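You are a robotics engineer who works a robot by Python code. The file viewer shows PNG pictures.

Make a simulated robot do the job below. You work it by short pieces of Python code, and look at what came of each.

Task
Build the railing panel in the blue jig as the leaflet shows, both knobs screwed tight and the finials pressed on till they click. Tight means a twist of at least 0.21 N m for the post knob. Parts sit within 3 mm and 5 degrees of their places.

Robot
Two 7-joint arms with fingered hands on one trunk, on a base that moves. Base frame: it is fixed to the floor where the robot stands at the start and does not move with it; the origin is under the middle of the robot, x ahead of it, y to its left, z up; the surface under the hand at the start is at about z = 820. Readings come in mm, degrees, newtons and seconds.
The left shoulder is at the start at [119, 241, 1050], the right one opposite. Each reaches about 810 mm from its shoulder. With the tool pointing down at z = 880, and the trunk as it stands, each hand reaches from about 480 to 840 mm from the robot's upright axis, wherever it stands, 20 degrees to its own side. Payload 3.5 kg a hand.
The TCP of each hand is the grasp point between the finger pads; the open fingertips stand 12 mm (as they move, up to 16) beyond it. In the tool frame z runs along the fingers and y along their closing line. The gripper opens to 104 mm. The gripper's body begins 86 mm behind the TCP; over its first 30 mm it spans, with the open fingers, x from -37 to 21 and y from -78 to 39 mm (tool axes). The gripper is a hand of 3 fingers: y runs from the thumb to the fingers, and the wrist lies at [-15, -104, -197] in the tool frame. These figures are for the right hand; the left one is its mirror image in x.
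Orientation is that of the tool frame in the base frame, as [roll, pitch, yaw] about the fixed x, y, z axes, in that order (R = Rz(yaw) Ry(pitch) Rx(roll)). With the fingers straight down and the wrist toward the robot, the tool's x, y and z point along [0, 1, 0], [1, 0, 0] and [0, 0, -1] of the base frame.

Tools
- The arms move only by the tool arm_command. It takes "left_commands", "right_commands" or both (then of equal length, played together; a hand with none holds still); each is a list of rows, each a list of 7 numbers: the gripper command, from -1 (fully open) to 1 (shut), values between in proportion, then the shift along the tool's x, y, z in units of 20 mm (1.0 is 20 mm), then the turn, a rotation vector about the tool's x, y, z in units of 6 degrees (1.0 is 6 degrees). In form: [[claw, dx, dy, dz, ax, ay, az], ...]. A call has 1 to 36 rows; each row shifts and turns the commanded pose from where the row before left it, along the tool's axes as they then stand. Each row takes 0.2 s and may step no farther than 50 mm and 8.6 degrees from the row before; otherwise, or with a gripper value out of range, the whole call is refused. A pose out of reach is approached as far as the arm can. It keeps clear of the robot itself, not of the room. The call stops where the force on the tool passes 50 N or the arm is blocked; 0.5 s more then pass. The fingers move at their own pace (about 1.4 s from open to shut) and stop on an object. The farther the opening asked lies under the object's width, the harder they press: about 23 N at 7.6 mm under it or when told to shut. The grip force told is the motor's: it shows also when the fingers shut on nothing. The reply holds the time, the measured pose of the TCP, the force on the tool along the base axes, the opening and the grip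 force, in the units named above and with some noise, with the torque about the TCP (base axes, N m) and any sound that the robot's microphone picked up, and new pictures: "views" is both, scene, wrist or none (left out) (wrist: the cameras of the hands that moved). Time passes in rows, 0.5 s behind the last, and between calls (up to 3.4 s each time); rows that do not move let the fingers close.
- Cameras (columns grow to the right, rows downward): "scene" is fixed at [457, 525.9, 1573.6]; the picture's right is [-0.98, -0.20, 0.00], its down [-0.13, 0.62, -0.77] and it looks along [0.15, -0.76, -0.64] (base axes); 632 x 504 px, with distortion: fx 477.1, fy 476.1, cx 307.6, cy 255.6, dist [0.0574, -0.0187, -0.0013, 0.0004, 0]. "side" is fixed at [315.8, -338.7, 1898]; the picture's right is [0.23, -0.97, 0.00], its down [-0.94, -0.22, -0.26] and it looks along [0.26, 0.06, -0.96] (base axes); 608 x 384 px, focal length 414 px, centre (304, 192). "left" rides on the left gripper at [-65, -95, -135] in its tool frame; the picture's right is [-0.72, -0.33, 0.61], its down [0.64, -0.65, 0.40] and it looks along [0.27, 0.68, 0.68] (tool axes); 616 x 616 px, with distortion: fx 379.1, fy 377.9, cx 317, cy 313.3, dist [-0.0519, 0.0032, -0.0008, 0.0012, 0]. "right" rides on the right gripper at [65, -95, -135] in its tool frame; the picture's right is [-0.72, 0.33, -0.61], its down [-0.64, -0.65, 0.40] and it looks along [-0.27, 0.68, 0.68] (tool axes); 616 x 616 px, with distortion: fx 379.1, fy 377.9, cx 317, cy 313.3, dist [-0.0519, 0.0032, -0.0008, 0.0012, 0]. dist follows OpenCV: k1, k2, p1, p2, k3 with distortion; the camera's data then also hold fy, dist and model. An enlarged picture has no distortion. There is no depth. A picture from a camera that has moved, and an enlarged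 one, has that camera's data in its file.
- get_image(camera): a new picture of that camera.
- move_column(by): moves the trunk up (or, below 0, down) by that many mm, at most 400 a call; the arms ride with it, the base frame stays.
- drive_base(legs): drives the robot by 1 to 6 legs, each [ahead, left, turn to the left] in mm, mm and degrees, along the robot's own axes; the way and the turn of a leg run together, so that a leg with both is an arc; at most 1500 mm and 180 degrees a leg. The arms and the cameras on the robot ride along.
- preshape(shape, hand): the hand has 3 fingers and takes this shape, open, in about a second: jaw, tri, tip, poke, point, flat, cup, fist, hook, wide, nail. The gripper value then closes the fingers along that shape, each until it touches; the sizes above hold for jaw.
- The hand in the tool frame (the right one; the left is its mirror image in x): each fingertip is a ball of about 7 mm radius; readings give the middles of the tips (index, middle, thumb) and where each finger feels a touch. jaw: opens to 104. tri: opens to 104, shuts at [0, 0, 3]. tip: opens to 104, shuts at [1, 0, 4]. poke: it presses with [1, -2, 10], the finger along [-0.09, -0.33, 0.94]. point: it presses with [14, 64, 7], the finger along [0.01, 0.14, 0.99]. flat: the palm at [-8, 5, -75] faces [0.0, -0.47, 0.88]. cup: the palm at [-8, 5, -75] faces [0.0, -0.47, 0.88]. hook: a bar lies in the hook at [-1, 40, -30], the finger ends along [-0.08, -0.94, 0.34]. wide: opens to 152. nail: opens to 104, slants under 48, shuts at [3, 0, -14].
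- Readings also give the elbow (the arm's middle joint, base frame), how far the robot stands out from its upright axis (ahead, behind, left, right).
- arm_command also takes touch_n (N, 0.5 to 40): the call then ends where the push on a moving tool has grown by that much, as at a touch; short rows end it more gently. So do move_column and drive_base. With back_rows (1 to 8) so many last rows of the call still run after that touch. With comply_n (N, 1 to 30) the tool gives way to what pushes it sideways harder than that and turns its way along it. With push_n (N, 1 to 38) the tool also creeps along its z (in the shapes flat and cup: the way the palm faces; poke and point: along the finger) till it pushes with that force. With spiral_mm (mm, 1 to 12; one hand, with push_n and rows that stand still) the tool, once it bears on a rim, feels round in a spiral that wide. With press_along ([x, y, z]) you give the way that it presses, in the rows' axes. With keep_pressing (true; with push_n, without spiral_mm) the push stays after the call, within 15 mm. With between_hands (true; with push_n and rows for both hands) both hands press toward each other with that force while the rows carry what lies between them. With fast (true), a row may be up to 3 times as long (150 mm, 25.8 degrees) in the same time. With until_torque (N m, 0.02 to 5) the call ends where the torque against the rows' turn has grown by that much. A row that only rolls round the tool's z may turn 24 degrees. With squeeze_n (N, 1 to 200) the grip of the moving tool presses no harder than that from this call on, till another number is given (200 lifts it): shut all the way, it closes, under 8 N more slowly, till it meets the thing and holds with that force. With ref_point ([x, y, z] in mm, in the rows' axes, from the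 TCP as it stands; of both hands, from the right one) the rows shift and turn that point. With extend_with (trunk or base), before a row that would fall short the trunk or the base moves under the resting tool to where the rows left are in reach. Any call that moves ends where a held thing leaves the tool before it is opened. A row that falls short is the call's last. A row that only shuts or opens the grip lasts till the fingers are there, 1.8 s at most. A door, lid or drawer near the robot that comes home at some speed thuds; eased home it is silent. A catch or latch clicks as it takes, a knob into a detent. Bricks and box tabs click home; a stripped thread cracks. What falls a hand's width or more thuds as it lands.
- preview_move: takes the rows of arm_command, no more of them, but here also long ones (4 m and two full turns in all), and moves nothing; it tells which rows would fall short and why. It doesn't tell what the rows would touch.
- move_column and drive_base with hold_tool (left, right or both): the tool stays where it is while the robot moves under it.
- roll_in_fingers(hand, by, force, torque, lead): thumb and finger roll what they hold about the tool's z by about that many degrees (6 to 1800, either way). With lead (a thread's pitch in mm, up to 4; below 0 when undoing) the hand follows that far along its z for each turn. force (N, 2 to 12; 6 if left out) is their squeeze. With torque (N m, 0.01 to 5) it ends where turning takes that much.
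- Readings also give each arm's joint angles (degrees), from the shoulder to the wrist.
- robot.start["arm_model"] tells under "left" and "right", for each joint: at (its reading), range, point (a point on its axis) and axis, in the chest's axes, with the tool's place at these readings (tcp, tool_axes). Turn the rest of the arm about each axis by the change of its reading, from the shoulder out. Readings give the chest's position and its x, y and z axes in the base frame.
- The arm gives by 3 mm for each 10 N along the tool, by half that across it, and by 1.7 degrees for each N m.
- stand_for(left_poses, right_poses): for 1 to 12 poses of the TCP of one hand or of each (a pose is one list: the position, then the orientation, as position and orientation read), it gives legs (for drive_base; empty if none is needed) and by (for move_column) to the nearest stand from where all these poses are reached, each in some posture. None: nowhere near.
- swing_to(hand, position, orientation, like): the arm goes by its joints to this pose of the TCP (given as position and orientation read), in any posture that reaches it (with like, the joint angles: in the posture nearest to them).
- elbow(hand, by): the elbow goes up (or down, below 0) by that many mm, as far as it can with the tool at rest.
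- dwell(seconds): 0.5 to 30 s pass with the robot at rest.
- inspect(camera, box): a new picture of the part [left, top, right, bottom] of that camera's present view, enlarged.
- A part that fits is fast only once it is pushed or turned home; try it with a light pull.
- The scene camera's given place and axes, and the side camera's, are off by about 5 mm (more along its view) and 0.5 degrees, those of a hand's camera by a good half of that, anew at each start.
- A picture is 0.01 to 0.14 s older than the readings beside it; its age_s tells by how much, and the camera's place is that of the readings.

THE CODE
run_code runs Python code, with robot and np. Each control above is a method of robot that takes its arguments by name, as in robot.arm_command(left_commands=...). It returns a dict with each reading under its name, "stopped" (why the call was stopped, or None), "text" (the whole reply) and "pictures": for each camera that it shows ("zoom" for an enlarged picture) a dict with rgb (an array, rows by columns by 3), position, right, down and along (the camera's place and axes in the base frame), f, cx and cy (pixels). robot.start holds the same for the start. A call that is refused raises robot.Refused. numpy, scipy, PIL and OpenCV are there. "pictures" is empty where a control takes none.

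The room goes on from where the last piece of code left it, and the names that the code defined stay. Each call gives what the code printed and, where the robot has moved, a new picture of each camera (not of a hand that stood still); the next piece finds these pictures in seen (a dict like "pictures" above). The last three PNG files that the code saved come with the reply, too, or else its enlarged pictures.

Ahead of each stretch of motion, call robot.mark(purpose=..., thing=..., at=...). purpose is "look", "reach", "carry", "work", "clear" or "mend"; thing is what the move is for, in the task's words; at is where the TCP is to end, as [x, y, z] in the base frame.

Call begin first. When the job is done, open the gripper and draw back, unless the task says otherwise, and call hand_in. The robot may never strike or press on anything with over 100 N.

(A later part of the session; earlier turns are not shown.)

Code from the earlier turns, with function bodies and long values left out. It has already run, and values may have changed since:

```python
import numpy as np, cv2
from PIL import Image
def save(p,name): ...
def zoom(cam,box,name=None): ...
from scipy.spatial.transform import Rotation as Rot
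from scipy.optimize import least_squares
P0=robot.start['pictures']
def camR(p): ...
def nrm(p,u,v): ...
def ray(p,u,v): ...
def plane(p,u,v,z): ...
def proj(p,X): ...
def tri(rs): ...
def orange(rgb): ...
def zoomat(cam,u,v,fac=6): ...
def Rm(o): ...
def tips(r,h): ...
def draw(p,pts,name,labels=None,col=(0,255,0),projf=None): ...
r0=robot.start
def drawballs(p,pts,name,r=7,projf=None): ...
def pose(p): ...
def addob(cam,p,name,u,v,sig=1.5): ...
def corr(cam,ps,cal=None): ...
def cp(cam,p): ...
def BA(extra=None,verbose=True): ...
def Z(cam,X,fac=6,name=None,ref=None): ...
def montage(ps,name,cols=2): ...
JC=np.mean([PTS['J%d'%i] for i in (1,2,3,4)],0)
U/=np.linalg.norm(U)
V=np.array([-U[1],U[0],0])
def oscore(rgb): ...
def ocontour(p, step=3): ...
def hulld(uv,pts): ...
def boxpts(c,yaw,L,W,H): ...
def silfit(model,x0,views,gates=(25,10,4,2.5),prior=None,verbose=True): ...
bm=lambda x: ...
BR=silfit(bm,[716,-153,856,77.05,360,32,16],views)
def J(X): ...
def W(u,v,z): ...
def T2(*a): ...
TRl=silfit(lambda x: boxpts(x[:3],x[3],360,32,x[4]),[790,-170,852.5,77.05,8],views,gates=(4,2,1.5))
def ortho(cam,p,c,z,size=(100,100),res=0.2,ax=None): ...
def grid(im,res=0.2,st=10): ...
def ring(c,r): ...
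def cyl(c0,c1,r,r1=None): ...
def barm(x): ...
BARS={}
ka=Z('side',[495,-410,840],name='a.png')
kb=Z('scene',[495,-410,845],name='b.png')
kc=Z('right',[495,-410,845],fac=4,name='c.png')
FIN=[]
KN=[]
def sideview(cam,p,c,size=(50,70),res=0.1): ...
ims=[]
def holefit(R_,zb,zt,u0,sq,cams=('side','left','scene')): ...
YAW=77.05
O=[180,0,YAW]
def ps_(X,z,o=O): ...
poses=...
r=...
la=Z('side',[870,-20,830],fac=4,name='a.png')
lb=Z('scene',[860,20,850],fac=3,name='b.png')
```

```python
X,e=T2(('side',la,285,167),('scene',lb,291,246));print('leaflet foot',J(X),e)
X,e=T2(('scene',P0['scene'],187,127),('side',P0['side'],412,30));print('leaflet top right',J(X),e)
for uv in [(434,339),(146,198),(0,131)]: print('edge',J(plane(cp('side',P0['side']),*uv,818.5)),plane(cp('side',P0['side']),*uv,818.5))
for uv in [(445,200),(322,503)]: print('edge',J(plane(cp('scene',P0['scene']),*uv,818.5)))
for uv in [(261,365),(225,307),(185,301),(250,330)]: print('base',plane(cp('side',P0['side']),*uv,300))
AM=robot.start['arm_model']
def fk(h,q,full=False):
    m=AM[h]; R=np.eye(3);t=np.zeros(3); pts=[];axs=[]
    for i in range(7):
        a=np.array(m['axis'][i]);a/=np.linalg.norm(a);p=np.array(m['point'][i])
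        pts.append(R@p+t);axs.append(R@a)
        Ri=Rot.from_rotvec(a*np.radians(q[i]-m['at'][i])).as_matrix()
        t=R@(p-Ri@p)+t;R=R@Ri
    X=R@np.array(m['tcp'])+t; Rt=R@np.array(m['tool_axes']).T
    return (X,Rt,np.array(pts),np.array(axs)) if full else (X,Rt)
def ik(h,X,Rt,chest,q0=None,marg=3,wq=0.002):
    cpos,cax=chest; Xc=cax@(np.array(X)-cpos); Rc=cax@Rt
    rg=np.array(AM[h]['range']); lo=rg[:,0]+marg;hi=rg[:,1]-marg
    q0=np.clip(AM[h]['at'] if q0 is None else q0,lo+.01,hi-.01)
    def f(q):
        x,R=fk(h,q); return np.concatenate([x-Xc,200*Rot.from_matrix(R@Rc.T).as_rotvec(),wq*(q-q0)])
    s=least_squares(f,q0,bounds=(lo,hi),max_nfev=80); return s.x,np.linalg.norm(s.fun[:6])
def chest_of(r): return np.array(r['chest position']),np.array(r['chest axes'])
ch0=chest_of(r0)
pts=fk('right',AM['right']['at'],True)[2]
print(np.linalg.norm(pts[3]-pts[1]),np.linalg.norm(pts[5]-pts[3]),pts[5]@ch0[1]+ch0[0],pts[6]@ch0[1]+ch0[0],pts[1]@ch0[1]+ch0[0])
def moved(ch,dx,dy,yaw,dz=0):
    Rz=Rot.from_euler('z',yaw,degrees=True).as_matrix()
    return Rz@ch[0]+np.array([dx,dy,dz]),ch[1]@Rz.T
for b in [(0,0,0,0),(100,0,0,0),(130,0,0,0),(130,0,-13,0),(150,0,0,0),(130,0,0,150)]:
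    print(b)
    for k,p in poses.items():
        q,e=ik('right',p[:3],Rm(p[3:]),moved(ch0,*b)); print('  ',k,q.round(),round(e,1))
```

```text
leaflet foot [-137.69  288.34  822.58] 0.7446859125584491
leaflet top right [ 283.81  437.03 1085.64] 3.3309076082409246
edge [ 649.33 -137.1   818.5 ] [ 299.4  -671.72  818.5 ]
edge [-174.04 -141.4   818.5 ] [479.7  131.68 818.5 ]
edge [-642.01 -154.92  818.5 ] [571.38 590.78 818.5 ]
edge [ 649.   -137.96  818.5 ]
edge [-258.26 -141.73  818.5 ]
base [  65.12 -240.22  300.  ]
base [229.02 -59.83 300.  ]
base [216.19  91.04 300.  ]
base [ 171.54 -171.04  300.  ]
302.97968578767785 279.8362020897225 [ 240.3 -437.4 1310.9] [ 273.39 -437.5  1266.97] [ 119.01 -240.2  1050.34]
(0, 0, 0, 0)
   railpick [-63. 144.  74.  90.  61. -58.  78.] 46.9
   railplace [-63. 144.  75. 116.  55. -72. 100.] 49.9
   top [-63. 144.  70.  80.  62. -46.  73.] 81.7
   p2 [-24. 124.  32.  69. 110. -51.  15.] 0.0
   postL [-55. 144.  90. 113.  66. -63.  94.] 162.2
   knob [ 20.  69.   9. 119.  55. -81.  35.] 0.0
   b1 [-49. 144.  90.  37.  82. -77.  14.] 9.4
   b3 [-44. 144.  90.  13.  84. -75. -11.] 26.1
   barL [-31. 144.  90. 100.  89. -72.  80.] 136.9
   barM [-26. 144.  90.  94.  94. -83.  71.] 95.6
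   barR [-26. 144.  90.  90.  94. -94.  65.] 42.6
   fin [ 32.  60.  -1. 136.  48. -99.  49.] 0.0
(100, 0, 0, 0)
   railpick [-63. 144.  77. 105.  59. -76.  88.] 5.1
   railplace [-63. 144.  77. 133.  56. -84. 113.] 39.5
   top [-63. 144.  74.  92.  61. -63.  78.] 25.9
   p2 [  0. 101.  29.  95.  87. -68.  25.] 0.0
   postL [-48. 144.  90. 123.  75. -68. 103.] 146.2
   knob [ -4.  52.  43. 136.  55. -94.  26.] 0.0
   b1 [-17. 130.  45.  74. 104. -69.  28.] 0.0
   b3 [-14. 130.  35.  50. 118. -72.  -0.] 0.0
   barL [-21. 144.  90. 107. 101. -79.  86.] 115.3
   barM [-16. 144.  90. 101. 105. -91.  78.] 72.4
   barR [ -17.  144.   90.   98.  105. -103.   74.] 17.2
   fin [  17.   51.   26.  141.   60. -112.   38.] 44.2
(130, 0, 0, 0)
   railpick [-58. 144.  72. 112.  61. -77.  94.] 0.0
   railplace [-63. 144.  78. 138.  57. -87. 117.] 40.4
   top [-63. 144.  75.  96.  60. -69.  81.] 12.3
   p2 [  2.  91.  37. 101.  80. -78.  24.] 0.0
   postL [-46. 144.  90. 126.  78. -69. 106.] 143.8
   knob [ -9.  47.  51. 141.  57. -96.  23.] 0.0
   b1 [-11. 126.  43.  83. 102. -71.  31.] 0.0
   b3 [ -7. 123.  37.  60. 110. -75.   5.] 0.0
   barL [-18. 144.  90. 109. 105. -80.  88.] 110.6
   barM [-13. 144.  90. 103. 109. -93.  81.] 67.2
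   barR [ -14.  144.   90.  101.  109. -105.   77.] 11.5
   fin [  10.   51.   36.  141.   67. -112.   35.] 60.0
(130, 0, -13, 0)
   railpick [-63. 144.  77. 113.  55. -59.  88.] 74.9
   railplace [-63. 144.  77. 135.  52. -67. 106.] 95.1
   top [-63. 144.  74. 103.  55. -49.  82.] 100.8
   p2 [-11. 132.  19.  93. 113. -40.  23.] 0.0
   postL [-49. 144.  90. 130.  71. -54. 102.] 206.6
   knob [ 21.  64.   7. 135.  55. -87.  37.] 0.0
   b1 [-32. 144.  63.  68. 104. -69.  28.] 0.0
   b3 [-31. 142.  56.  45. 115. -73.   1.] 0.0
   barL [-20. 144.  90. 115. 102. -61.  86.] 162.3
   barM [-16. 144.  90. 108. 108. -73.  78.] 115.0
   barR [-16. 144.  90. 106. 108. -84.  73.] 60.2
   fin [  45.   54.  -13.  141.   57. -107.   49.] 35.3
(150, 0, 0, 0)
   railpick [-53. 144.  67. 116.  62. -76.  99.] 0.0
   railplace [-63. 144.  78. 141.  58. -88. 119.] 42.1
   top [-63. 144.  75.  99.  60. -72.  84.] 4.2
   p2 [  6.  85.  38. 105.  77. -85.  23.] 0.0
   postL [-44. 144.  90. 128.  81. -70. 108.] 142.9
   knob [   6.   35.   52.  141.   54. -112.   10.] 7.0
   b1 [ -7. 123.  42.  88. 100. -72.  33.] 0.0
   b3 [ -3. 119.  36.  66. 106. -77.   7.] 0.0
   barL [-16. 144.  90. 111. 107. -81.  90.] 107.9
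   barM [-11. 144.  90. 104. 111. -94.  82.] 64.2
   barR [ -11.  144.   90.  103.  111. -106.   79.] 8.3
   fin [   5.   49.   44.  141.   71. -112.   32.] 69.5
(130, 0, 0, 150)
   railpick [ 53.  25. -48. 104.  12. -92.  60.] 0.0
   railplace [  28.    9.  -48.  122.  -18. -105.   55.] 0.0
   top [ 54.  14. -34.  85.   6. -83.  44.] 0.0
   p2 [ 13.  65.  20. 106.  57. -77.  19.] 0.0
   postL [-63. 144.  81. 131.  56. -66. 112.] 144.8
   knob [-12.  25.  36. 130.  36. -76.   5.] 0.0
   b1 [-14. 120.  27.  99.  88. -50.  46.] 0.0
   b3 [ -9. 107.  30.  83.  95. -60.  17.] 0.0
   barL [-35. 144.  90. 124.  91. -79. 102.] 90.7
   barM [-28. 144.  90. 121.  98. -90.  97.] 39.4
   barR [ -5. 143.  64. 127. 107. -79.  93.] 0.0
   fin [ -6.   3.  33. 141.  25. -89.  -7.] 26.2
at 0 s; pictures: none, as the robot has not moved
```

```python
def jac_ik(h,Xc,Rc,q0,it=60,marg=3):
    rg=np.array(AM[h]['range']); lo=rg[:,0]+marg;hi=rg[:,1]-marg; q=np.clip(np.array(q0,float),lo,hi)
    for _ in range(it):
        x,R,pts,ax=fk(h,q,True)
        e=np.concatenate([Xc-x,200*Rot.from_matrix(Rc@R.T).as_rotvec()])
        if np.linalg.norm(e)<0.05: break
        Jm=np.vstack([np.cross(ax,x-pts).T,200*ax.T])
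        free=np.ones(7,bool)
        for _2 in range(3):
            Jf=Jm*free; dq=np.degrees(Jf.T@np.linalg.solve(Jf@Jf.T+25*np.eye(6),e))
            bad=((q<=lo)&(dq<0))|((q>=hi)&(dq>0))
            if not bad.any(): break
            free&=~bad
        dq*=min(1,15/np.abs(dq).max()); q=np.clip(q+dq,lo,hi)
    return q,np.linalg.norm(e)
seeds=[[50,25,-40,100,10,-90,55],[60,60,0,90,60,-90,30],[100,60,-60,80,60,-100,40],[20,70,10,110,55,-80,35],[120,20,-70,60,40,-100,60],[90,90,-30,90,90,-100,40]]
def bestik(h,p,ch):
    Xc=ch[1]@(np.array(p[:3])-ch[0]); Rc=ch[1]@Rm(p[3:]); rg=np.array(AM[h]['range'])
    out=[]
    for s in seeds:
        q,e=jac_ik(h,Xc,Rc,s); m=np.minimum(q-rg[:,0],rg[:,1]-q).min(); out.append((round(e),-m,q))
    out.sort(key=lambda t:t[:2]); return out[0]
for b in [(0,0,0,0),(100,0,0,0),(100,0,0,150),(100,0,-13,150),(60,0,0,200)]:
    print(b)
    for k,p in poses.items():
        e,m,q=bestik('right',p,moved(ch0,*b)); print('  ',k,q.round(),e,round(-m))
```

```text
(0, 0, 0, 0)
   railpick [ 96.  22. -71.  73.  44. -82.  60.] 0 33
   railplace [  91.   22.  -75.  105.   41. -102.   85.] 0 13
   top [101.   7. -70.  34.  47. -67.  41.] 0 30
   p2 [104.  63. -60.  69.  68. -80.  15.] 0 35
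   postL [123. -13. -78.  55.  62. -99.  75.] 0 10
   knob [ 70.  91. -56. 119.  63. -61.  48.] 0 25
   b1 [124.  24. -38.  19.  36. -85.  -0.] 0 17
   b3 [131.  33. -42.  11.  39. -81. -15.] 31 9
   barL [ 146.  -13.  -77.   29.   75. -104.   51.] 0 10
   barM [ 149.    4.  -80.   50.   83. -108.   54.] 0 7
   barR [ 146.   23.  -78.   73.   84. -110.   60.] 0 5
   fin [ 33.  69.  -7. 136.  51. -92.  55.] 0 8
(100, 0, 0, 0)
   railpick [ 92.  33. -71. 104.  44. -95.  74.] 0 20
   railplace [  98.   24.  -85.  127.   50. -109.  107.] 0 6
   top [ 94.  28. -71.  83.  44. -85.  63.] 0 30
   p2 [ 97.  83. -57.  95.  76. -80.  23.] 0 35
   postL [ 129.   -6.  -82.   83.   75. -105.   97.] 0 10
   knob [ 80. 112. -73. 136.  63. -52.  51.] 0 8
   b1 [117.  53. -58.  74.  65. -99.  25.] 0 16
   b3 [127.  55. -58.  50.  63. -97.   0.] 0 18
   barL [ 152.    1.  -79.   66.   92. -111.   76.] 0 4
   barM [ 157.   15.  -81.   76.   98. -112.   73.] 0 3
   barR [ 157.   31.  -82.   93.  100. -111.   75.] 0 4
   fin [  17.   51.   26.  141.   60. -112.   38.] 44 3
(100, 0, 0, 150)
   railpick [ 79.  33. -80.  97.  30. -79.  80.] 0 36
   railplace [  74.   25.  -90.  117.   22. -100.  102.] 0 15
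   top [ 81.  26. -78.  75.  34. -68.  69.] 0 47
   p2 [ 74.  88. -62. 100.  70. -53.  32.] 0 44
   postL [ 107.   -5.  -88.   92.   56. -104.  105.] 0 11
   knob [-13.  37.  28. 127.  36. -70.  17.] 0 17
   b1 [ 97.  65. -61.  91.  64. -81.  36.] 0 34
   b3 [101.  72. -59.  75.  73. -79.  12.] 0 36
   barL [ 133.    8.  -78.   97.   81. -109.   97.] 0 6
   barM [ 137.   22.  -77.  108.   88. -110.   95.] 0 5
   barR [ 134.   39.  -75.  122.   89. -109.   93.] 0 6
   fin [-27.  65.  12. 141.  22. -64.  63.] 11 3
(100, 0, -13, 150)
   railpick [ 82.  11. -83.  78.  31. -74.  73.] 0 34
   railplace [ 77.   8. -93. 104.  23. -94.  95.] 0 21
   top [ 85.  -0. -81.  48.  37. -60.  58.] 0 23
   p2 [ 85.  62. -66.  90.  63. -62.  29.] 0 53
   postL [ 101.  -20.  -81.   77.   46. -103.   94.] 30 3
   knob [ 14.  48.  -6. 121.  32. -70.  28.] 0 23
   b1 [101.  40. -64.  76.  60. -80.  32.] 0 35
   b3 [105.  47. -61.  62.  68. -78.  10.] 0 37
   barL [ 133.   -9.  -76.   81.   77. -103.   87.] 0 12
   barM [ 133.    5.  -73.   94.   81. -107.   86.] 0 8
   barR [ 126.   20.  -70.  110.   80. -109.   86.] 0 6
   fin [ 13.  45. -17. 136.  19. -82.  42.] 0 8
(60, 0, 0, 200)
   railpick [ 77.  26. -82.  79.  28. -68.  77.] 0 47
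   railplace [ 71.  23. -91. 103.  18. -88.  98.] 0 27
   top [ 80.  15. -79.  50.  35. -55.  62.] 0 38
   p2 [ 68.  78. -59.  89.  65. -50.  30.] 0 55
   postL [  95.   -6.  -84.   83.   41. -101.   95.] 0 14
   knob [ -5.  41.  15. 114.  31. -61.  21.] 0 30
   b1 [ 93.  59. -64.  82.  61. -73.  34.] 0 42
   b3 [ 97.  66. -61.  66.  71. -71.  11.] 0 44
   barL [ 121.    8.  -77.   95.   69. -109.   93.] 0 6
   barM [ 125.   22.  -76.  108.   76. -110.   92.] 0 5
   barR [ 119.   38.  -71.  122.   75. -110.   90.] 0 5
   fin [ -9.  38.   4. 131.  16. -70.  36.] 0 13
at 0 s; pictures: none, as the robot has not moved
```

```python
def margin(h,X,yaw,ch):
    Xc=ch[1]@(np.array(X)-ch[0]); Rc=ch[1]@Rm([180,0,yaw]); rg=np.array(AM[h]['range'])
    best=(-999,None)
    for s in seeds[:5:2]+[seeds[3]]:
        q,e=jac_ik(h,Xc,Rc,s,marg=0)
        if e>1: 
            if -e>best[0]: best=(-e,q)
            continue
        # walk the null space for the best margin
        for sgn in (1,-1):
            qq=q.copy(); nprev=None
            for _ in range(14):
                m=np.minimum(qq-rg[:,0],rg[:,1]-qq).min()
                if m>best[0]: best=(m,qq.copy())
                x,R,pts,ax=fk(h,qq,True); Jm=np.vstack([np.cross(ax,x-pts).T,200*ax.T]); n=np.linalg.svd(Jm)[2][-1]
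                n=n*sgn if nprev is None else n*np.sign(n@nprev); nprev=n
                qq,e=jac_ik(h,Xc,Rc,qq+8*n,it=6,marg=0)
                if e>1: break
        break
    return best
for b in [(60,0,0,0),(80,0,0,0),(80,-30,0,0)]:
    print(b); ch=moved(ch0,*b)
    for k,p in poses.items():
        ys=[77] if k in('railpick','railplace','top','p2') else ([77,122,167] if k=='postL' else [47,77,107,122])
        print('  ',k,[(y,round(margin('right',p[:3],y,ch)[0])) for y in ys])
```

```text
(60, 0, 0, 0)
   railpick [(77, 41)]
   railplace [(77, 25)]
   top [(77, 47)]
   p2 [(77, 41)]
   postL [(77, 16), (122, 30), (167, 31)]
   knob [(47, 11), (77, 14), (107, 25), (122, 31)]
   b1 [(47, 26), (77, 32), (107, 34), (122, 19)]
   b3 [(47, 27), (77, 25), (107, -33), (122, -47)]
   barL [(47, 3), (77, 12), (107, 21), (122, 24)]
   barM [(47, 3), (77, 9), (107, 17), (122, 19)]
   barR [(47, 3), (77, 10), (107, 17), (122, 20)]
   fin [(47, -13), (77, -12), (107, 5), (122, 10)]
(80, 0, 0, 0)
   railpick [(77, 38)]
   railplace [(77, 21)]
   top [(77, 46)]
   p2 [(77, 39)]
   postL [(77, 17), (122, 31), (167, 33)]
   knob [(47, 7), (77, 11), (107, 21), (122, 28)]
   b1 [(47, 24), (77, 31), (107, 33), (122, 30)]
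   b3 [(47, 25), (77, 28), (107, -18), (122, -44)]
   barL [(47, 4), (77, 12), (107, 19), (122, 22)]
   barM [(47, 1), (77, 9), (107, 17), (122, 20)]
   barR [(47, 1), (77, 8), (107, 17), (122, 20)]
   fin [(47, -26), (77, -23), (107, 1), (122, 7)]
(80, -30, 0, 0)
   railpick [(77, 37)]
   railplace [(77, 25)]
   top [(77, 45)]
   p2 [(77, 37)]
   postL [(77, 11), (122, 25), (167, 27)]
   knob [(47, 3), (77, 6), (107, 16), (122, 23)]
   b1 [(47, 24), (77, 30), (107, 33), (122, 32)]
   b3 [(47, 24), (77, 28), (107, 9), (122, -23)]
   barL [(47, -4), (77, 12), (107, 19), (122, 23)]
   barM [(47, 1), (77, 9), (107, 17), (122, 20)]
   barR [(47, 1), (77, 9), (107, 18), (122, 21)]
   fin [(47, -30), (77, -33), (107, -9), (122, 3)]
at 0 s; pictures: none, as the robot has not moved
```

```python
S={'r':r0}
LOG=[]
def keep(r,show=True,h='right'):
    S['r']={**S['r'],**r}; LOG.append({k:v for k,v in r.items() if k!='pictures'})
    if show:
        q=S['r']
        print('t',q['time_s'],'stop:',r.get('stopped'),'| J',J(q[h+'_position']),'ori',q[h+'_orientation'],'F',q[h+'_force'],'T',q[h+'_torque'],'w',q[h+'_width'],q[h+'_gripper_force'])
        known=('time_s','left_','right_','trunk travel','robot x','stands out','chest')
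        for l in r['text'].split('\n'):
            if l.strip() and (not l.startswith(known) or 'touch' in l or 'mean' in l): print('   ',l)
    return r
def cur(h='right'):
    return np.array(S['r'][h+'_position'],float),Rm(S['r'][h+'_orientation'])
def RY(yaw): return Rm([180,0,yaw])
def plan(wps,start,vmax=40,wmax=7,acc=14,blend=40,vend=0,n=None):
    """wps: [(pos,R)]; returns poses, one a row, on a path with rounded corners"""
    P=[np.array(start[0],float)]+[np.array(w[0],float) for w in wps]; Rs=[start[1]]+[w[1] for w in wps]
    rv=[Rot.from_matrix(R@Rs[0].T).as_rotvec() for R in Rs]
    k=vmax/np.radians(wmax)
    Q=[np.concatenate([p,k*r]) for p,r in zip(P,rv)]
    L=lambda d: np.maximum(np.linalg.norm(d[...,:3],axis=-1),np.linalg.norm(d[...,3:],axis=-1))
    bl=blend if np.ndim(blend) else [blend]*len(Q)
    D=[Q[0]]
    for i in range(1,len(Q)-1):
        a=Q[i-1]-Q[i];b=Q[i+1]-Q[i]; la_,lb_=L(a),L(b)
        A=Q[i]+a/max(la_,1e-6)*min(bl[i-1],la_*.5);B=Q[i]+b/max(lb_,1e-6)*min(bl[i-1],lb_*.5)
        D+=list(np.linspace(D[-1],A,30)[1:]); t=np.linspace(0,1,20)[1:,None]; D+=list((1-t)**2*A+2*t*(1-t)*Q[i]+t*t*B)
    D+=list(np.linspace(D[-1],Q[-1],30)[1:]); D=np.array(D)
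    s=np.concatenate([[0],np.cumsum(L(np.diff(D,axis=0)))]); T=max(s[-1],1e-6)
    ss=np.linspace(0,T,400); v=np.minimum(vmax,np.minimum(np.sqrt(2*acc*ss+1),np.sqrt(2*acc*(T-ss)+1+vend**2)))
    tt=np.concatenate([[0],np.cumsum(np.diff(ss)/(v[1:]+v[:-1])*2)]); N=n or max(1,int(np.ceil(tt[-1])))
    si=np.interp(np.linspace(0,tt[-1],N+1)[1:],tt,ss)
    out=np.stack([np.interp(si,s,D[:,j]) for j in range(6)],1)
    return [(o[:3],Rot.from_rotvec(o[3:]/k).as_matrix()@Rs[0]) for o in out]
def torows(ps,start,g):
    rows=[];p,R=start; g=np.broadcast_to(g,(len(ps),))
    for (p1,R1),gi in zip(ps,g):
        rows.append([float(gi),*map(float,R.T@(p1-p)/20),*map(float,np.degrees(Rot.from_matrix(R.T@R1).as_rotvec())/6)]); p,R=p1,R1
    return rows
def G(w,full=104): return float(np.clip(1-2*w/full,-1,1))
robot.mark(purpose='reach',thing='bottom rail',at=[394,-423,1114])
r=keep(robot.drive_base(legs=[[50,0,0]])); print(r['text'])
```

```text
t 1.4 stop: None | J [ 386.17  -99.41 1112.6 ] ori [-179.9, 0.1, 90.1] F [0.4, -0.1, -0.3] T [0.02, -0.02, 0.0] w 103.8 0.1
time_s: 1.4
left_position: [549.1, -49.6, 1285.1]
left_orientation: [-180.0, 0.0, 90.0]
left_force: [0.2, 0.2, -0.5]
left_torque: [0.02, -0.02, -0.03]
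left_width: 103.6
left_gripper_force: 0.0
left_shape: jaw
left_fingertips: [[-6.4, 58.2, 2.6], [11.2, 59.2, 4.5], [0.3, -58.4, 2.4]]
left_joint angles: [157.0, -21.9, -48.6, 18.2, 58.9, -113.1, 38.5]
left_elbow: [325.2, 105.9, 1273.6]
right_position: [395.1, -423.7, 1112.6]
right_orientation: [-179.9, 0.1, 90.1]
right_force: [0.4, -0.1, -0.3]
right_torque: [0.02, -0.02, 0.0]
right_width: 103.8
right_gripper_force: 0.1
right_shape: jaw
right_fingertips: [[5.7, 57.7, 2.9], [-10.9, 59.1, 4.0], [0.3, -59.1, 2.5]]
right_joint angles: [23.4, 89.8, 57.9, 118.0, 103.9, -114.7, 30.8]
right_elbow: [182.7, -541.5, 1077.2]
trunk travel left (down, up): [-150.0, 604.0]
robot x, y, heading: [50.2, -2.5, -0.0]
stands out: [575.0, 240.0, 309.0, 604.0]
chest position: [150.2, 0.6, 1056.0]
chest axes: [[0.9607, -0.0001, -0.2776], [0.0001, 1.0, 0.0], [0.2776, 0.0, 0.9607]]
at 1 s; pictures: scene, right, left, side
```

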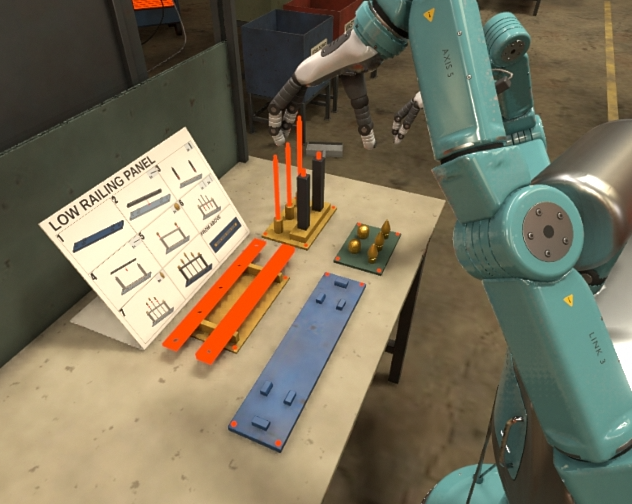

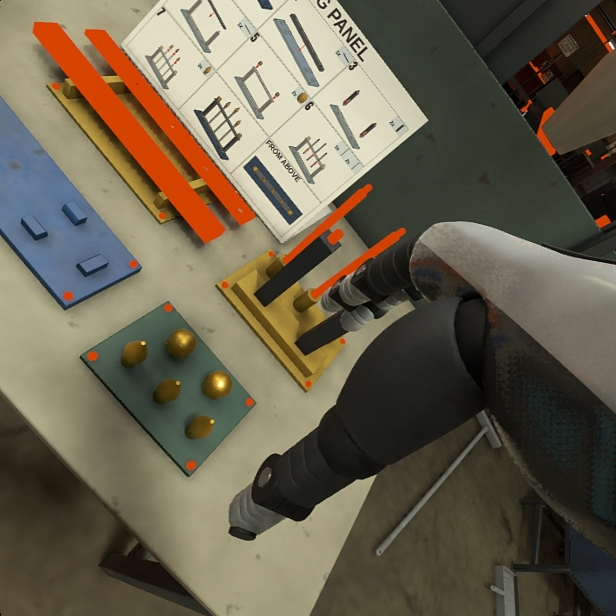

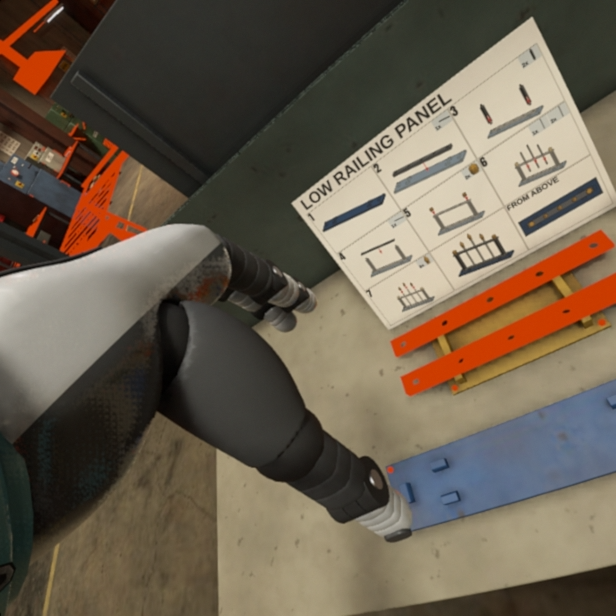

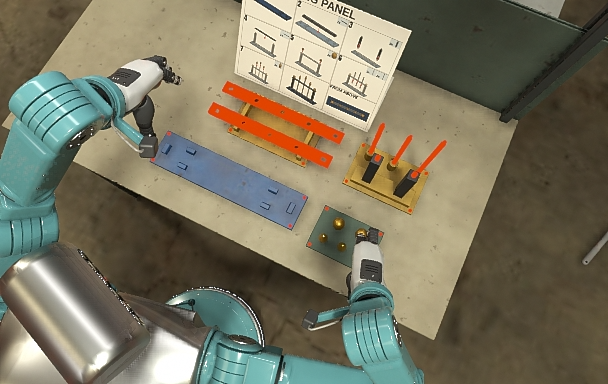

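```python
for i in range(5):
    g=robot.get_image(camera='right'); print([k for k in g if k not in('text','pictures')] if i==0 else '', g['pictures']['right']['position'],g['pictures']['right']['along'].tolist())
ch1=chest_of(S['r'])
for X,y in [([441,299,995],35),([470,330,1000],40),([480,330,1000],50),([480,350,1000],35)]:
    Xc=ch1[1]@(np.array(X)-ch1[0]); Rc=ch1[1]@RY(y); q,e=jac_ik('left',Xc,Rc,[100,40,-50,90,50,-90,40]); print(X,y,q.round(),round(e,1),fk('left',q,True)[2][3]@ch1[1]+ch1[0])
R0=RY(YAW)
gp=BR[:3]+1.2*R0[:,0]
pr=plan([([600,-250,1040],RY(82)),([gp[0],gp[1],960],R0),([gp[0],gp[1],905],R0)],cur(),blend=60)
pl=plan([([520,150,1200],RY(70)),([470,330,1000],RY(40))],cur('left'),blend=150,vmax=44)
N=max(len(pr),len(pl)); print(len(pr),len(pl))
pr=plan([([600,-250,1040],RY(82)),([gp[0],gp[1],960],R0),([gp[0],gp[1],905],R0)],cur(),blend=60,n=N)
pl=plan([([520,150,1200],RY(70)),([470,330,1000],RY(40))],cur('left'),blend=150,vmax=44,n=N)
r=robot.preview_move(right_commands=torows(pr,cur(),G(54)),left_commands=torows(pl,cur('left'),-1)); print(r['text'], r.keys())
```

```text
['stopped', 'taken'] [ 297.8 -359.6 1248.2] [0.6835, -0.27, -0.6782]
 [ 297.8 -359.6 1248.2] [0.6835, -0.27, -0.6782]
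 [ 297.8 -359.6 1248.2] [0.6835, -0.27, -0.6782]
 [ 297.8 -359.6 1248.2] [0.6835, -0.27, -0.6782]
 [ 297.8 -359.6 1248.2] [0.6835, -0.27, -0.6782]
[441, 299, 995] 35 [ 75.  90. -26. 128. 119. -78. -11.] 0.0 [ 193.15  542.7  1066.18]
[470, 330, 1000] 40 [ 76.  88. -28. 121. 115. -82. -12.] 0.0 [ 203.02  542.01 1060.44]
[480, 330, 1000] 50 [ 77.  87. -29. 123. 109. -81.  -0.] 0.0 [ 205.5   541.75 1059.54]
[480, 350, 1000] 35 [ 76.  86. -29. 114. 117. -85. -21.] 0.0 [ 211.29  541.09 1055.6 ]
16 15
right hand would fall short: row 13, 14 (row 13: joint 2 at its end (1 is at the shoulder); short by 14.0 mm and 0.0 degrees; another posture of the arm reaches the last pose; with extend_with the robot looks for a place from which the rows are in reach)
left fingertips at the last pose, as now bent (base frame): [[503.0, 280.0, 997.0], [516.0, 291.0, 996.0], [432.0, 374.0, 998.0]]
right fingertips at the last pose, as now bent (base frame): [[774.0, -158.0, 904.0], [771.0, -174.0, 903.0], [659.0, -137.0, 905.0]] dict_keys(['stopped', 'text', 'right hand would fall short', 'left fingertips at the last pose, as now bent (base frame)', 'right fingertips at the last pose, as now bent (base frame)', 'pictures'])
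at 1 s; pictures: scene, side
```

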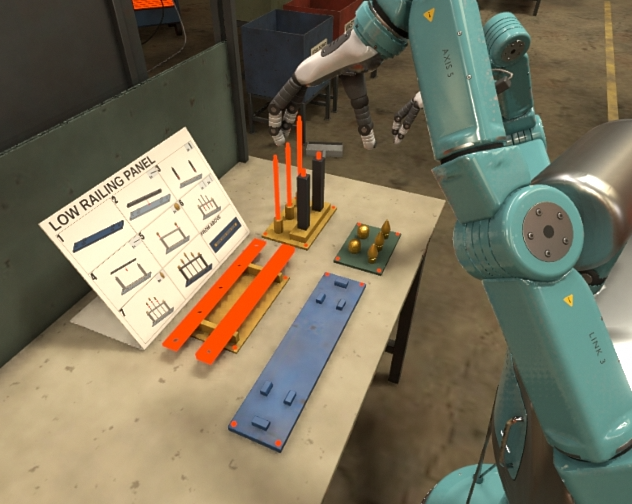

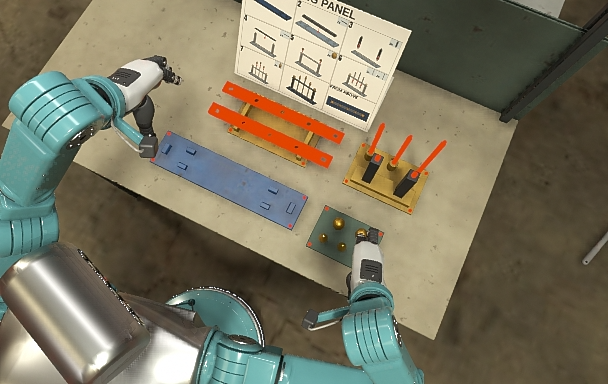

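```python
for h in ('left','right'):
    for rr,pp in ((r0,P0[h]),(S['r'],robot.get_image(camera=h)['pictures'][h])):
        R=Rm(rr[h+'_orientation']); print(h,R.T@(pp['position']-rr[h+'_position']),(camR(pp)@R).round(4).tolist())
        x,Rt=fk(h,rr[h+'_joint angles']); c=chest_of(rr); print('  fk',x@c[1]+c[0],rr[h+'_position'])
def solve(h,X,R,q0,ch=None):
    ch=ch or chest_of(S['r']); return jac_ik(h,ch[1]@(np.array(X)-ch[0]),ch[1]@R,q0)
def wfk(h,q):
    ch=chest_of(S['r']); x,R,pts,ax=fk(h,q,True); return x@ch[1]+ch[0],ch[1].T@R,pts@ch[1]+ch[0]
qa=np.array(S['r']['right_joint angles'])
for seed in ([96,22,-71,73,44,-82,60],[75,20,-45,90,25,-90,55],[55,15,-25,90,10,-95,50]):
    qb,e=solve('right',[gp[0],gp[1],950],R0,seed); print(qb.round(),e)
    for t in np.linspace(0,1,8):
        x,R,pts=wfk('right',qa+(qb-qa)*t); print('  ',x.round(),Rot.from_matrix(R).as_euler('xyz',degrees=True).round(),'elbow',pts[3].round())
```

```text
left [ -63.3  -94.  -134.2] [[-0.7186, -0.3258, 0.6144], [0.6416, -0.6513, 0.4051], [0.2682, 0.6853, 0.6771]]
  fk [ 498.66  -50.6  1284.56] [499.7, -50.5, 1284.8]
left [ -64.6  -93.6 -135. ] [[-0.7206, -0.3237, 0.6131], [0.6386, -0.6542, 0.4051], [0.27, 0.6835, 0.6782]]
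  fk [ 549.19  -50.07 1284.67] [549.1, -49.6, 1285.1]
right [  63.43  -96.22 -133.74] [[-0.721, 0.3242, -0.6125], [-0.6388, -0.6536, 0.406], [-0.2686, 0.6839, 0.6783]]
  fk [ 344.65 -422.38 1113.88] [344.4, -423.5, 1114.0]
right [  64.03  -97.42 -135.54] [[-0.7199, 0.3239, -0.6139], [-0.6394, -0.6535, 0.4051], [-0.27, 0.6842, 0.6775]]
  fk [ 394.99 -422.1  1114.06] [395.1, -423.7, 1112.6]
[103.  26. -67.  86.  50. -97.  63.] 0.0013941292083018166
   [ 395. -422. 1114.] [180.   0.  90.] elbow [ 182. -542. 1075.]
   [ 438. -440. 1074.] [-177.  -13.   82.] elbow [ 200. -541. 1029.]
   [ 491. -433. 1029.] [-172.  -22.   75.] elbow [ 235. -530.  991.]
   [ 549. -398.  989.] [-166.  -26.   71.] elbow [ 281. -509.  967.]
   [ 604. -339.  960.] [-163.  -25.   70.] elbow [ 333. -478.  961.]
   [ 650. -269.  944.] [-164.  -20.   72.] elbow [ 383. -440.  974.]
   [ 685. -203.  940.] [-169.  -11.   75.] elbow [ 424. -397. 1004.]
   [ 716. -151.  950.] [180.   0.  77.] elbow [ 452. -350. 1047.]
[  89.   17.  -44.   86.   31. -108.   50.] 0.006743937207948311
   [ 395. -422. 1114.] [180.   0.  90.] elbow [ 182. -542. 1075.]
   [ 436. -453. 1072.] [-178.  -11.   81.] elbow [ 200. -540. 1022.]
   [ 486. -458. 1021.] [-174.  -19.   73.] elbow [ 234. -527.  977.]
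   [ 543. -433.  974.] [-168.  -23.   69.] elbow [ 279. -502.  944.]
   [ 601. -380.  939.] [-165.  -22.   68.] elbow [ 331. -466.  929.]
   [ 651. -308.  923.] [-165.  -17.   70.] elbow [ 382. -420.  932.]
   [ 690. -229.  926.] [-170.  -10.   74.] elbow [ 426. -368.  952.]
   [ 716. -151.  950.] [180.   0.  77.] elbow [ 457. -311.  985.]
[  83.   10.  -32.   86.   18. -112.   40.] 0.001245099961950301
   [ 395. -422. 1114.] [180.   0.  90.] elbow [ 182. -542. 1075.]
   [ 436. -461. 1071.] [-179.  -11.   80.] elbow [ 200. -539. 1017.]
   [ 486. -473. 1016.] [-175.  -18.   73.] elbow [ 234. -524.  966.]
   [ 543. -452.  963.] [-170.  -22.   68.] elbow [ 281. -494.  929.]
   [ 601. -400.  924.] [-166.  -21.   66.] elbow [ 333. -453.  909.]
   [ 653. -326.  908.] [-166.  -17.   69.] elbow [ 384. -401.  909.]
   [ 693. -240.  917.] [-171.   -9.   73.] elbow [ 426. -341.  926.]
   [ 716. -151.  950.] [180.  -0.  77.] elbow [ 455. -277.  957.]
at 1 s; pictures: none, as the robot has not moved
```

```python
def pv(wps,start=None,h='right',**k):
    start=start or cur(h); ps=plan(wps,start,**k)
    r=robot.preview_move(**{h+'_commands':torows(ps,start,0)}); 
    return len(ps),[l for l in r['text'].split('\n') if 'fingertips' not in l]
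for w in ([470,-300,1000],[440,-380,980],[500,-400,960],[450,-250,1100],[430,-300,950]):
    for y in (90,110,70):
        print(w,y,pv([(w,RY(y)),([gp[0],gp[1],940],R0),(W(-160,0,1020),R0)],vmax=48,acc=40))
for tgt in ([520,-200,1100],[600,-160,1080],[650,-150,1050]):
    qb,e=solve('right',tgt,R0,[110,30,-70,90,60,-100,70]); print(tgt,qb.round(),e)
    for t in np.linspace(0,1,6):
        x,R,pts=wfk('right',qa+(qb-qa)*t); print('  ',x.round(),Rot.from_matrix(R).as_euler('xyz',degrees=True).round(),'elbow',pts[3].round())
```

```text
[470, -300, 1000] 90 (17, ['right hand would fall short: row 11, 12, 13, 14, 15, 16, 17 (row 11: joint 2 at its end (1 is at the shoulder); short by 29.0 mm and 1.0 degrees; another posture of the arm reaches the last pose; with extend_with the robot looks for a place from which the rows are in reach)'])
[470, -300, 1000] 110 (17, ['every row is in reach'])
[470, -300, 1000] 70 (17, ['right hand would fall short: row 11, 12, 13, 14, 15, 16, 17 (row 11: joint 2 at its end (1 is at the shoulder); short by 33.0 mm and 1.0 degrees; another posture of the arm reaches the last pose; with extend_with the robot looks for a place from which the rows are in reach)'])
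[440, -380, 980] 90 (17, ['right hand would fall short: row 11, 12, 13, 14, 15, 16, 17 (row 11: joint 2 at its end (1 is at the shoulder); short by 22.0 mm and 0.0 degrees; another posture of the arm reaches the last pose; with extend_with the robot looks for a place from which the rows are in reach)'])
[440, -380, 980] 110 (17, ['right hand would fall short: row 11, 12, 13, 14, 15, 16, 17 (row 11: joint 2 at its end (1 is at the shoulder); short by 19.0 mm and 2.0 degrees; another posture of the arm reaches the last pose; with extend_with the robot looks for a place from which the rows are in reach)'])
[440, -380, 980] 70 (17, ['right hand would fall short: row 11, 12, 13, 14, 15, 16, 17 (row 11: joint 2 at its end (1 is at the shoulder); short by 24.0 mm and 0.0 degrees; another posture of the arm reaches the last pose; with extend_with the robot looks for a place from which the rows are in reach)'])
[500, -400, 960] 90 (18, ['right hand would fall short: row 12, 13, 14, 15, 16, 17, 18 (row 12: joint 2 at its end (1 is at the shoulder); short by 33.0 mm and 1.0 degrees; another posture of the arm reaches the last pose; with extend_with the robot looks for a place from which the rows are in reach)'])
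[500, -400, 960] 110 (18, ['right hand would fall short: row 12, 13, 14, 15, 16, 17, 18 (row 12: joint 2 at its end (1 is at the shoulder); short by 31.0 mm and 2.0 degrees; another posture of the arm reaches the last pose; with extend_with the robot looks for a place from which the rows are in reach)'])
[500, -400, 960] 70 (18, ['right hand would fall short: row 12, 13, 14, 15, 16, 17, 18 (row 12: joint 1, 2 at its end (1 is at the shoulder); short by 35.0 mm and 0.0 degrees; another posture of the arm reaches the last pose; with extend_with the robot looks for a place from which the rows are in reach)'])
[450, -250, 1100] 90 (17, ['right hand would fall short: row 11, 12, 13, 14, 15, 16, 17 (row 11: joint 2 at its end (1 is at the shoulder); short by 27.0 mm and 1.0 degrees; another posture of the arm reaches the last pose; with extend_with the robot looks for a place from which the rows are in reach)'])
[450, -250, 1100] 110 (17, ['right hand would fall short: row 11, 12, 13, 14, 15, 16, 17 (row 11: joint 2 at its end (1 is at the shoulder); short by 23.0 mm and 2.0 degrees; another posture of the arm reaches the last pose; with extend_with the robot looks for a place from which the rows are in reach)'])
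[450, -250, 1100] 70 (17, ['right hand would fall short: row 11, 12, 13, 14, 15, 16, 17 (row 11: joint 2 at its end (1 is at the shoulder); short by 32.0 mm and 1.0 degrees; another posture of the arm reaches the last pose; with extend_with the robot looks for a place from which the rows are in reach)'])
[430, -300, 950] 90 (18, ['right hand would fall short: row 4, 5, 13, 14, 15, 16, 17, 18 (row 4: joint 4 at its end (1 is at the shoulder); short by 13.0 mm and 0.0 degrees; another posture of the arm reaches the last pose; with extend_with the robot looks for a place from which the rows are in reach)'])
[430, -300, 950] 110 (18, ['right hand would fall short: row 5 (row 5: joint 4 at its end (1 is at the shoulder); short by 19.0 mm and 1.0 degrees; another posture of the arm reaches the last pose; with extend_with the robot looks for a place from which the rows are in reach)'])
[430, -300, 950] 70 (18, ['right hand would fall short: row 4, 5, 13, 14, 15, 16, 17, 18 (row 4: joint 4 at its end (1 is at the shoulder); short by 29.0 mm and 3.0 degrees; another posture of the arm reaches the last pose; with extend_with the robot looks for a place from which the rows are in reach)'])
[520, -200, 1100] [ 136.   46.  -71.  117.   90. -112.   81.] 3.427918182625157e-05
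   [ 395. -422. 1114.] [180.   0.  90.] elbow [ 182. -542. 1075.]
   [ 422. -410. 1082.] [-177.  -12.   84.] elbow [ 206. -540. 1035.]
   [ 460. -365. 1067.] [-173.  -20.   83.] elbow [ 258. -528. 1018.]
   [ 492. -299. 1072.] [-171.  -19.   83.] elbow [ 315. -505. 1038.]
   [ 510. -235. 1086.] [-173.  -12.   83.] elbow [ 357. -474. 1094.]
   [ 520. -200. 1100.] [-180.    0.   77.] elbow [ 365. -437. 1172.]
[600, -160, 1080] [ 124.   33.  -67.  103.   74. -112.   74.] 0.008644333920838597
   [ 395. -422. 1114.] [180.   0.  90.] elbow [ 182. -542. 1075.]
   [ 435. -423. 1072.] [-176.  -15.   82.] elbow [ 211. -539. 1022.]
   [ 492. -379. 1045.] [-170.  -23.   79.] elbow [ 272. -520.  995.]
   [ 545. -302. 1043.] [-167.  -23.   79.] elbow [ 342. -485. 1008.]
   [ 578. -218. 1058.] [-169.  -14.   80.] elbow [ 398. -439. 1062.]
   [ 600. -160. 1080.] [180.   0.  77.] elbow [ 420. -384. 1141.]
[650, -150, 1050] [ 117.   29.  -67.   95.   65. -108.   69.] 0.0001344987442269845
   [ 395. -422. 1114.] [180.   0.  90.] elbow [ 182. -542. 1075.]
   [ 444. -431. 1067.] [-176.  -16.   81.] elbow [ 213. -538. 1017.]
   [ 511. -390. 1030.] [-169.  -25.   76.] elbow [ 275. -516.  985.]
   [ 575. -308. 1018.] [-165.  -24.   76.] elbow [ 349. -477.  992.]
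   [ 620. -217. 1027.] [-168.  -15.   78.] elbow [ 409. -424. 1040.]
   [ 650. -150. 1050.] [180.  -0.  77.] elbow [ 438. -364. 1115.]
at 1 s; pictures: scene, side
```

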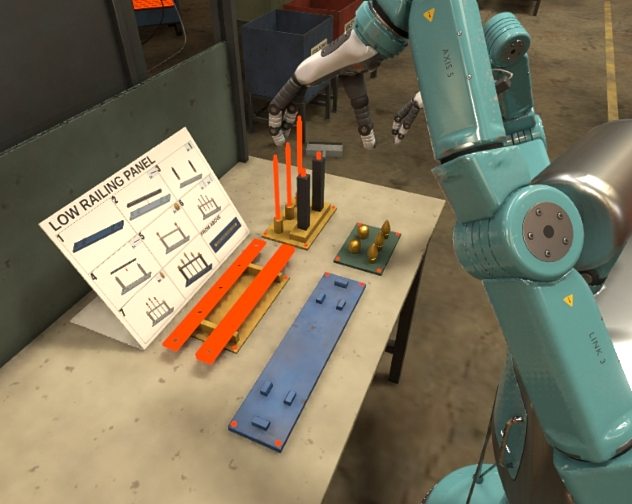

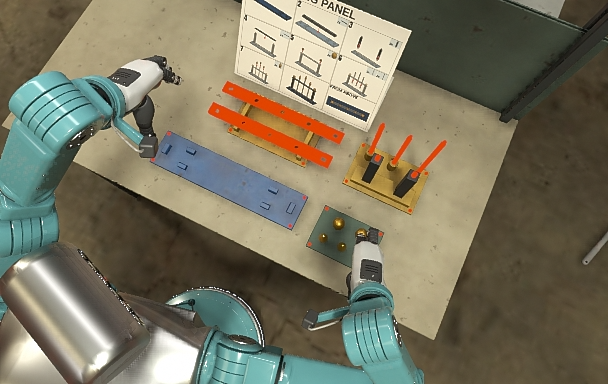

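```python
pl=plan([([520,150,1200],RY(70)),([470,330,1000],RY(40))],cur('left'),blend=150,vmax=46)
robot.mark(purpose='clear',thing='room over the jig',at=[470,330,1000])
r=keep(robot.arm_command(left_commands=torows(pl,cur('left'),-1)),h='left')
if not r['stopped']:
    robot.mark(purpose='reach',thing='bottom rail',at=[600,-160,1080])
    r=keep(robot.swing_to(hand='right',position=[600,-160,1080],orientation=[180,0,YAW],like=[124,33,-67,103,74,-112,74]))
    print(r['text'])
```

```text
t 4.6 stop: None | J [-364.51 -194.94  999.2 ] ori [-180.0, -0.2, 39.9] F [-0.1, 0.6, 0.5] T [0.0, 0.0, 0.01] w 103.6 0.1
    left joints allow a turn about the tool's z of: [160.0, -180.0]
t 8.4 stop: None | J [  83.91   40.63 1080.3 ] ori [-179.7, 0.0, 76.9] F [-0.4, 0.1, 0.3] T [-0.01, 0.01, 0.03] w 103.3 0.1
time_s: 8.4
left_position: [470.2, 329.5, 999.3]
left_orientation: [-179.9, 0.0, 40.0]
left_force: [0.2, 0.2, -0.4]
left_torque: [-0.01, 0.0, 0.01]
left_width: 103.6
left_gripper_force: 0.1
left_shape: jaw
left_fingertips: [[-6.4, 58.2, 2.6], [11.2, 59.2, 4.5], [0.3, -58.4, 2.4]]
left_joint angles: [111.1, 89.1, -63.7, 121.2, 115.8, -80.2, -12.4]
left_elbow: [199.6, 542.7, 1065.8]
right_position: [599.3, -160.5, 1080.3]
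right_orientation: [-179.7, 0.0, 76.9]
right_force: [-0.4, 0.1, 0.3]
right_torque: [-0.01, 0.01, 0.03]
right_width: 103.3
right_gripper_force: 0.1
right_shape: jaw
right_fingertips: [[5.7, 57.7, 2.9], [-10.9, 59.1, 4.0], [0.3, -59.1, 2.5]]
right_joint angles: [127.2, 34.4, -71.9, 102.8, 76.4, -108.9, 75.1]
right_elbow: [412.1, -386.9, 1151.1]
trunk travel left (down, up): [-150.0, 604.0]
robot x, y, heading: [50.5, -2.5, -0.0]
stands out: [623.0, 240.0, 606.0, 457.0]
chest position: [150.7, 1.2, 1054.5]
chest axes: [[0.9605, -0.0001, -0.2782], [0.0001, 1.0, -0.0002], [0.2782, 0.0002, 0.9605]]
at 8 s; pictures: scene, right, left, side
```

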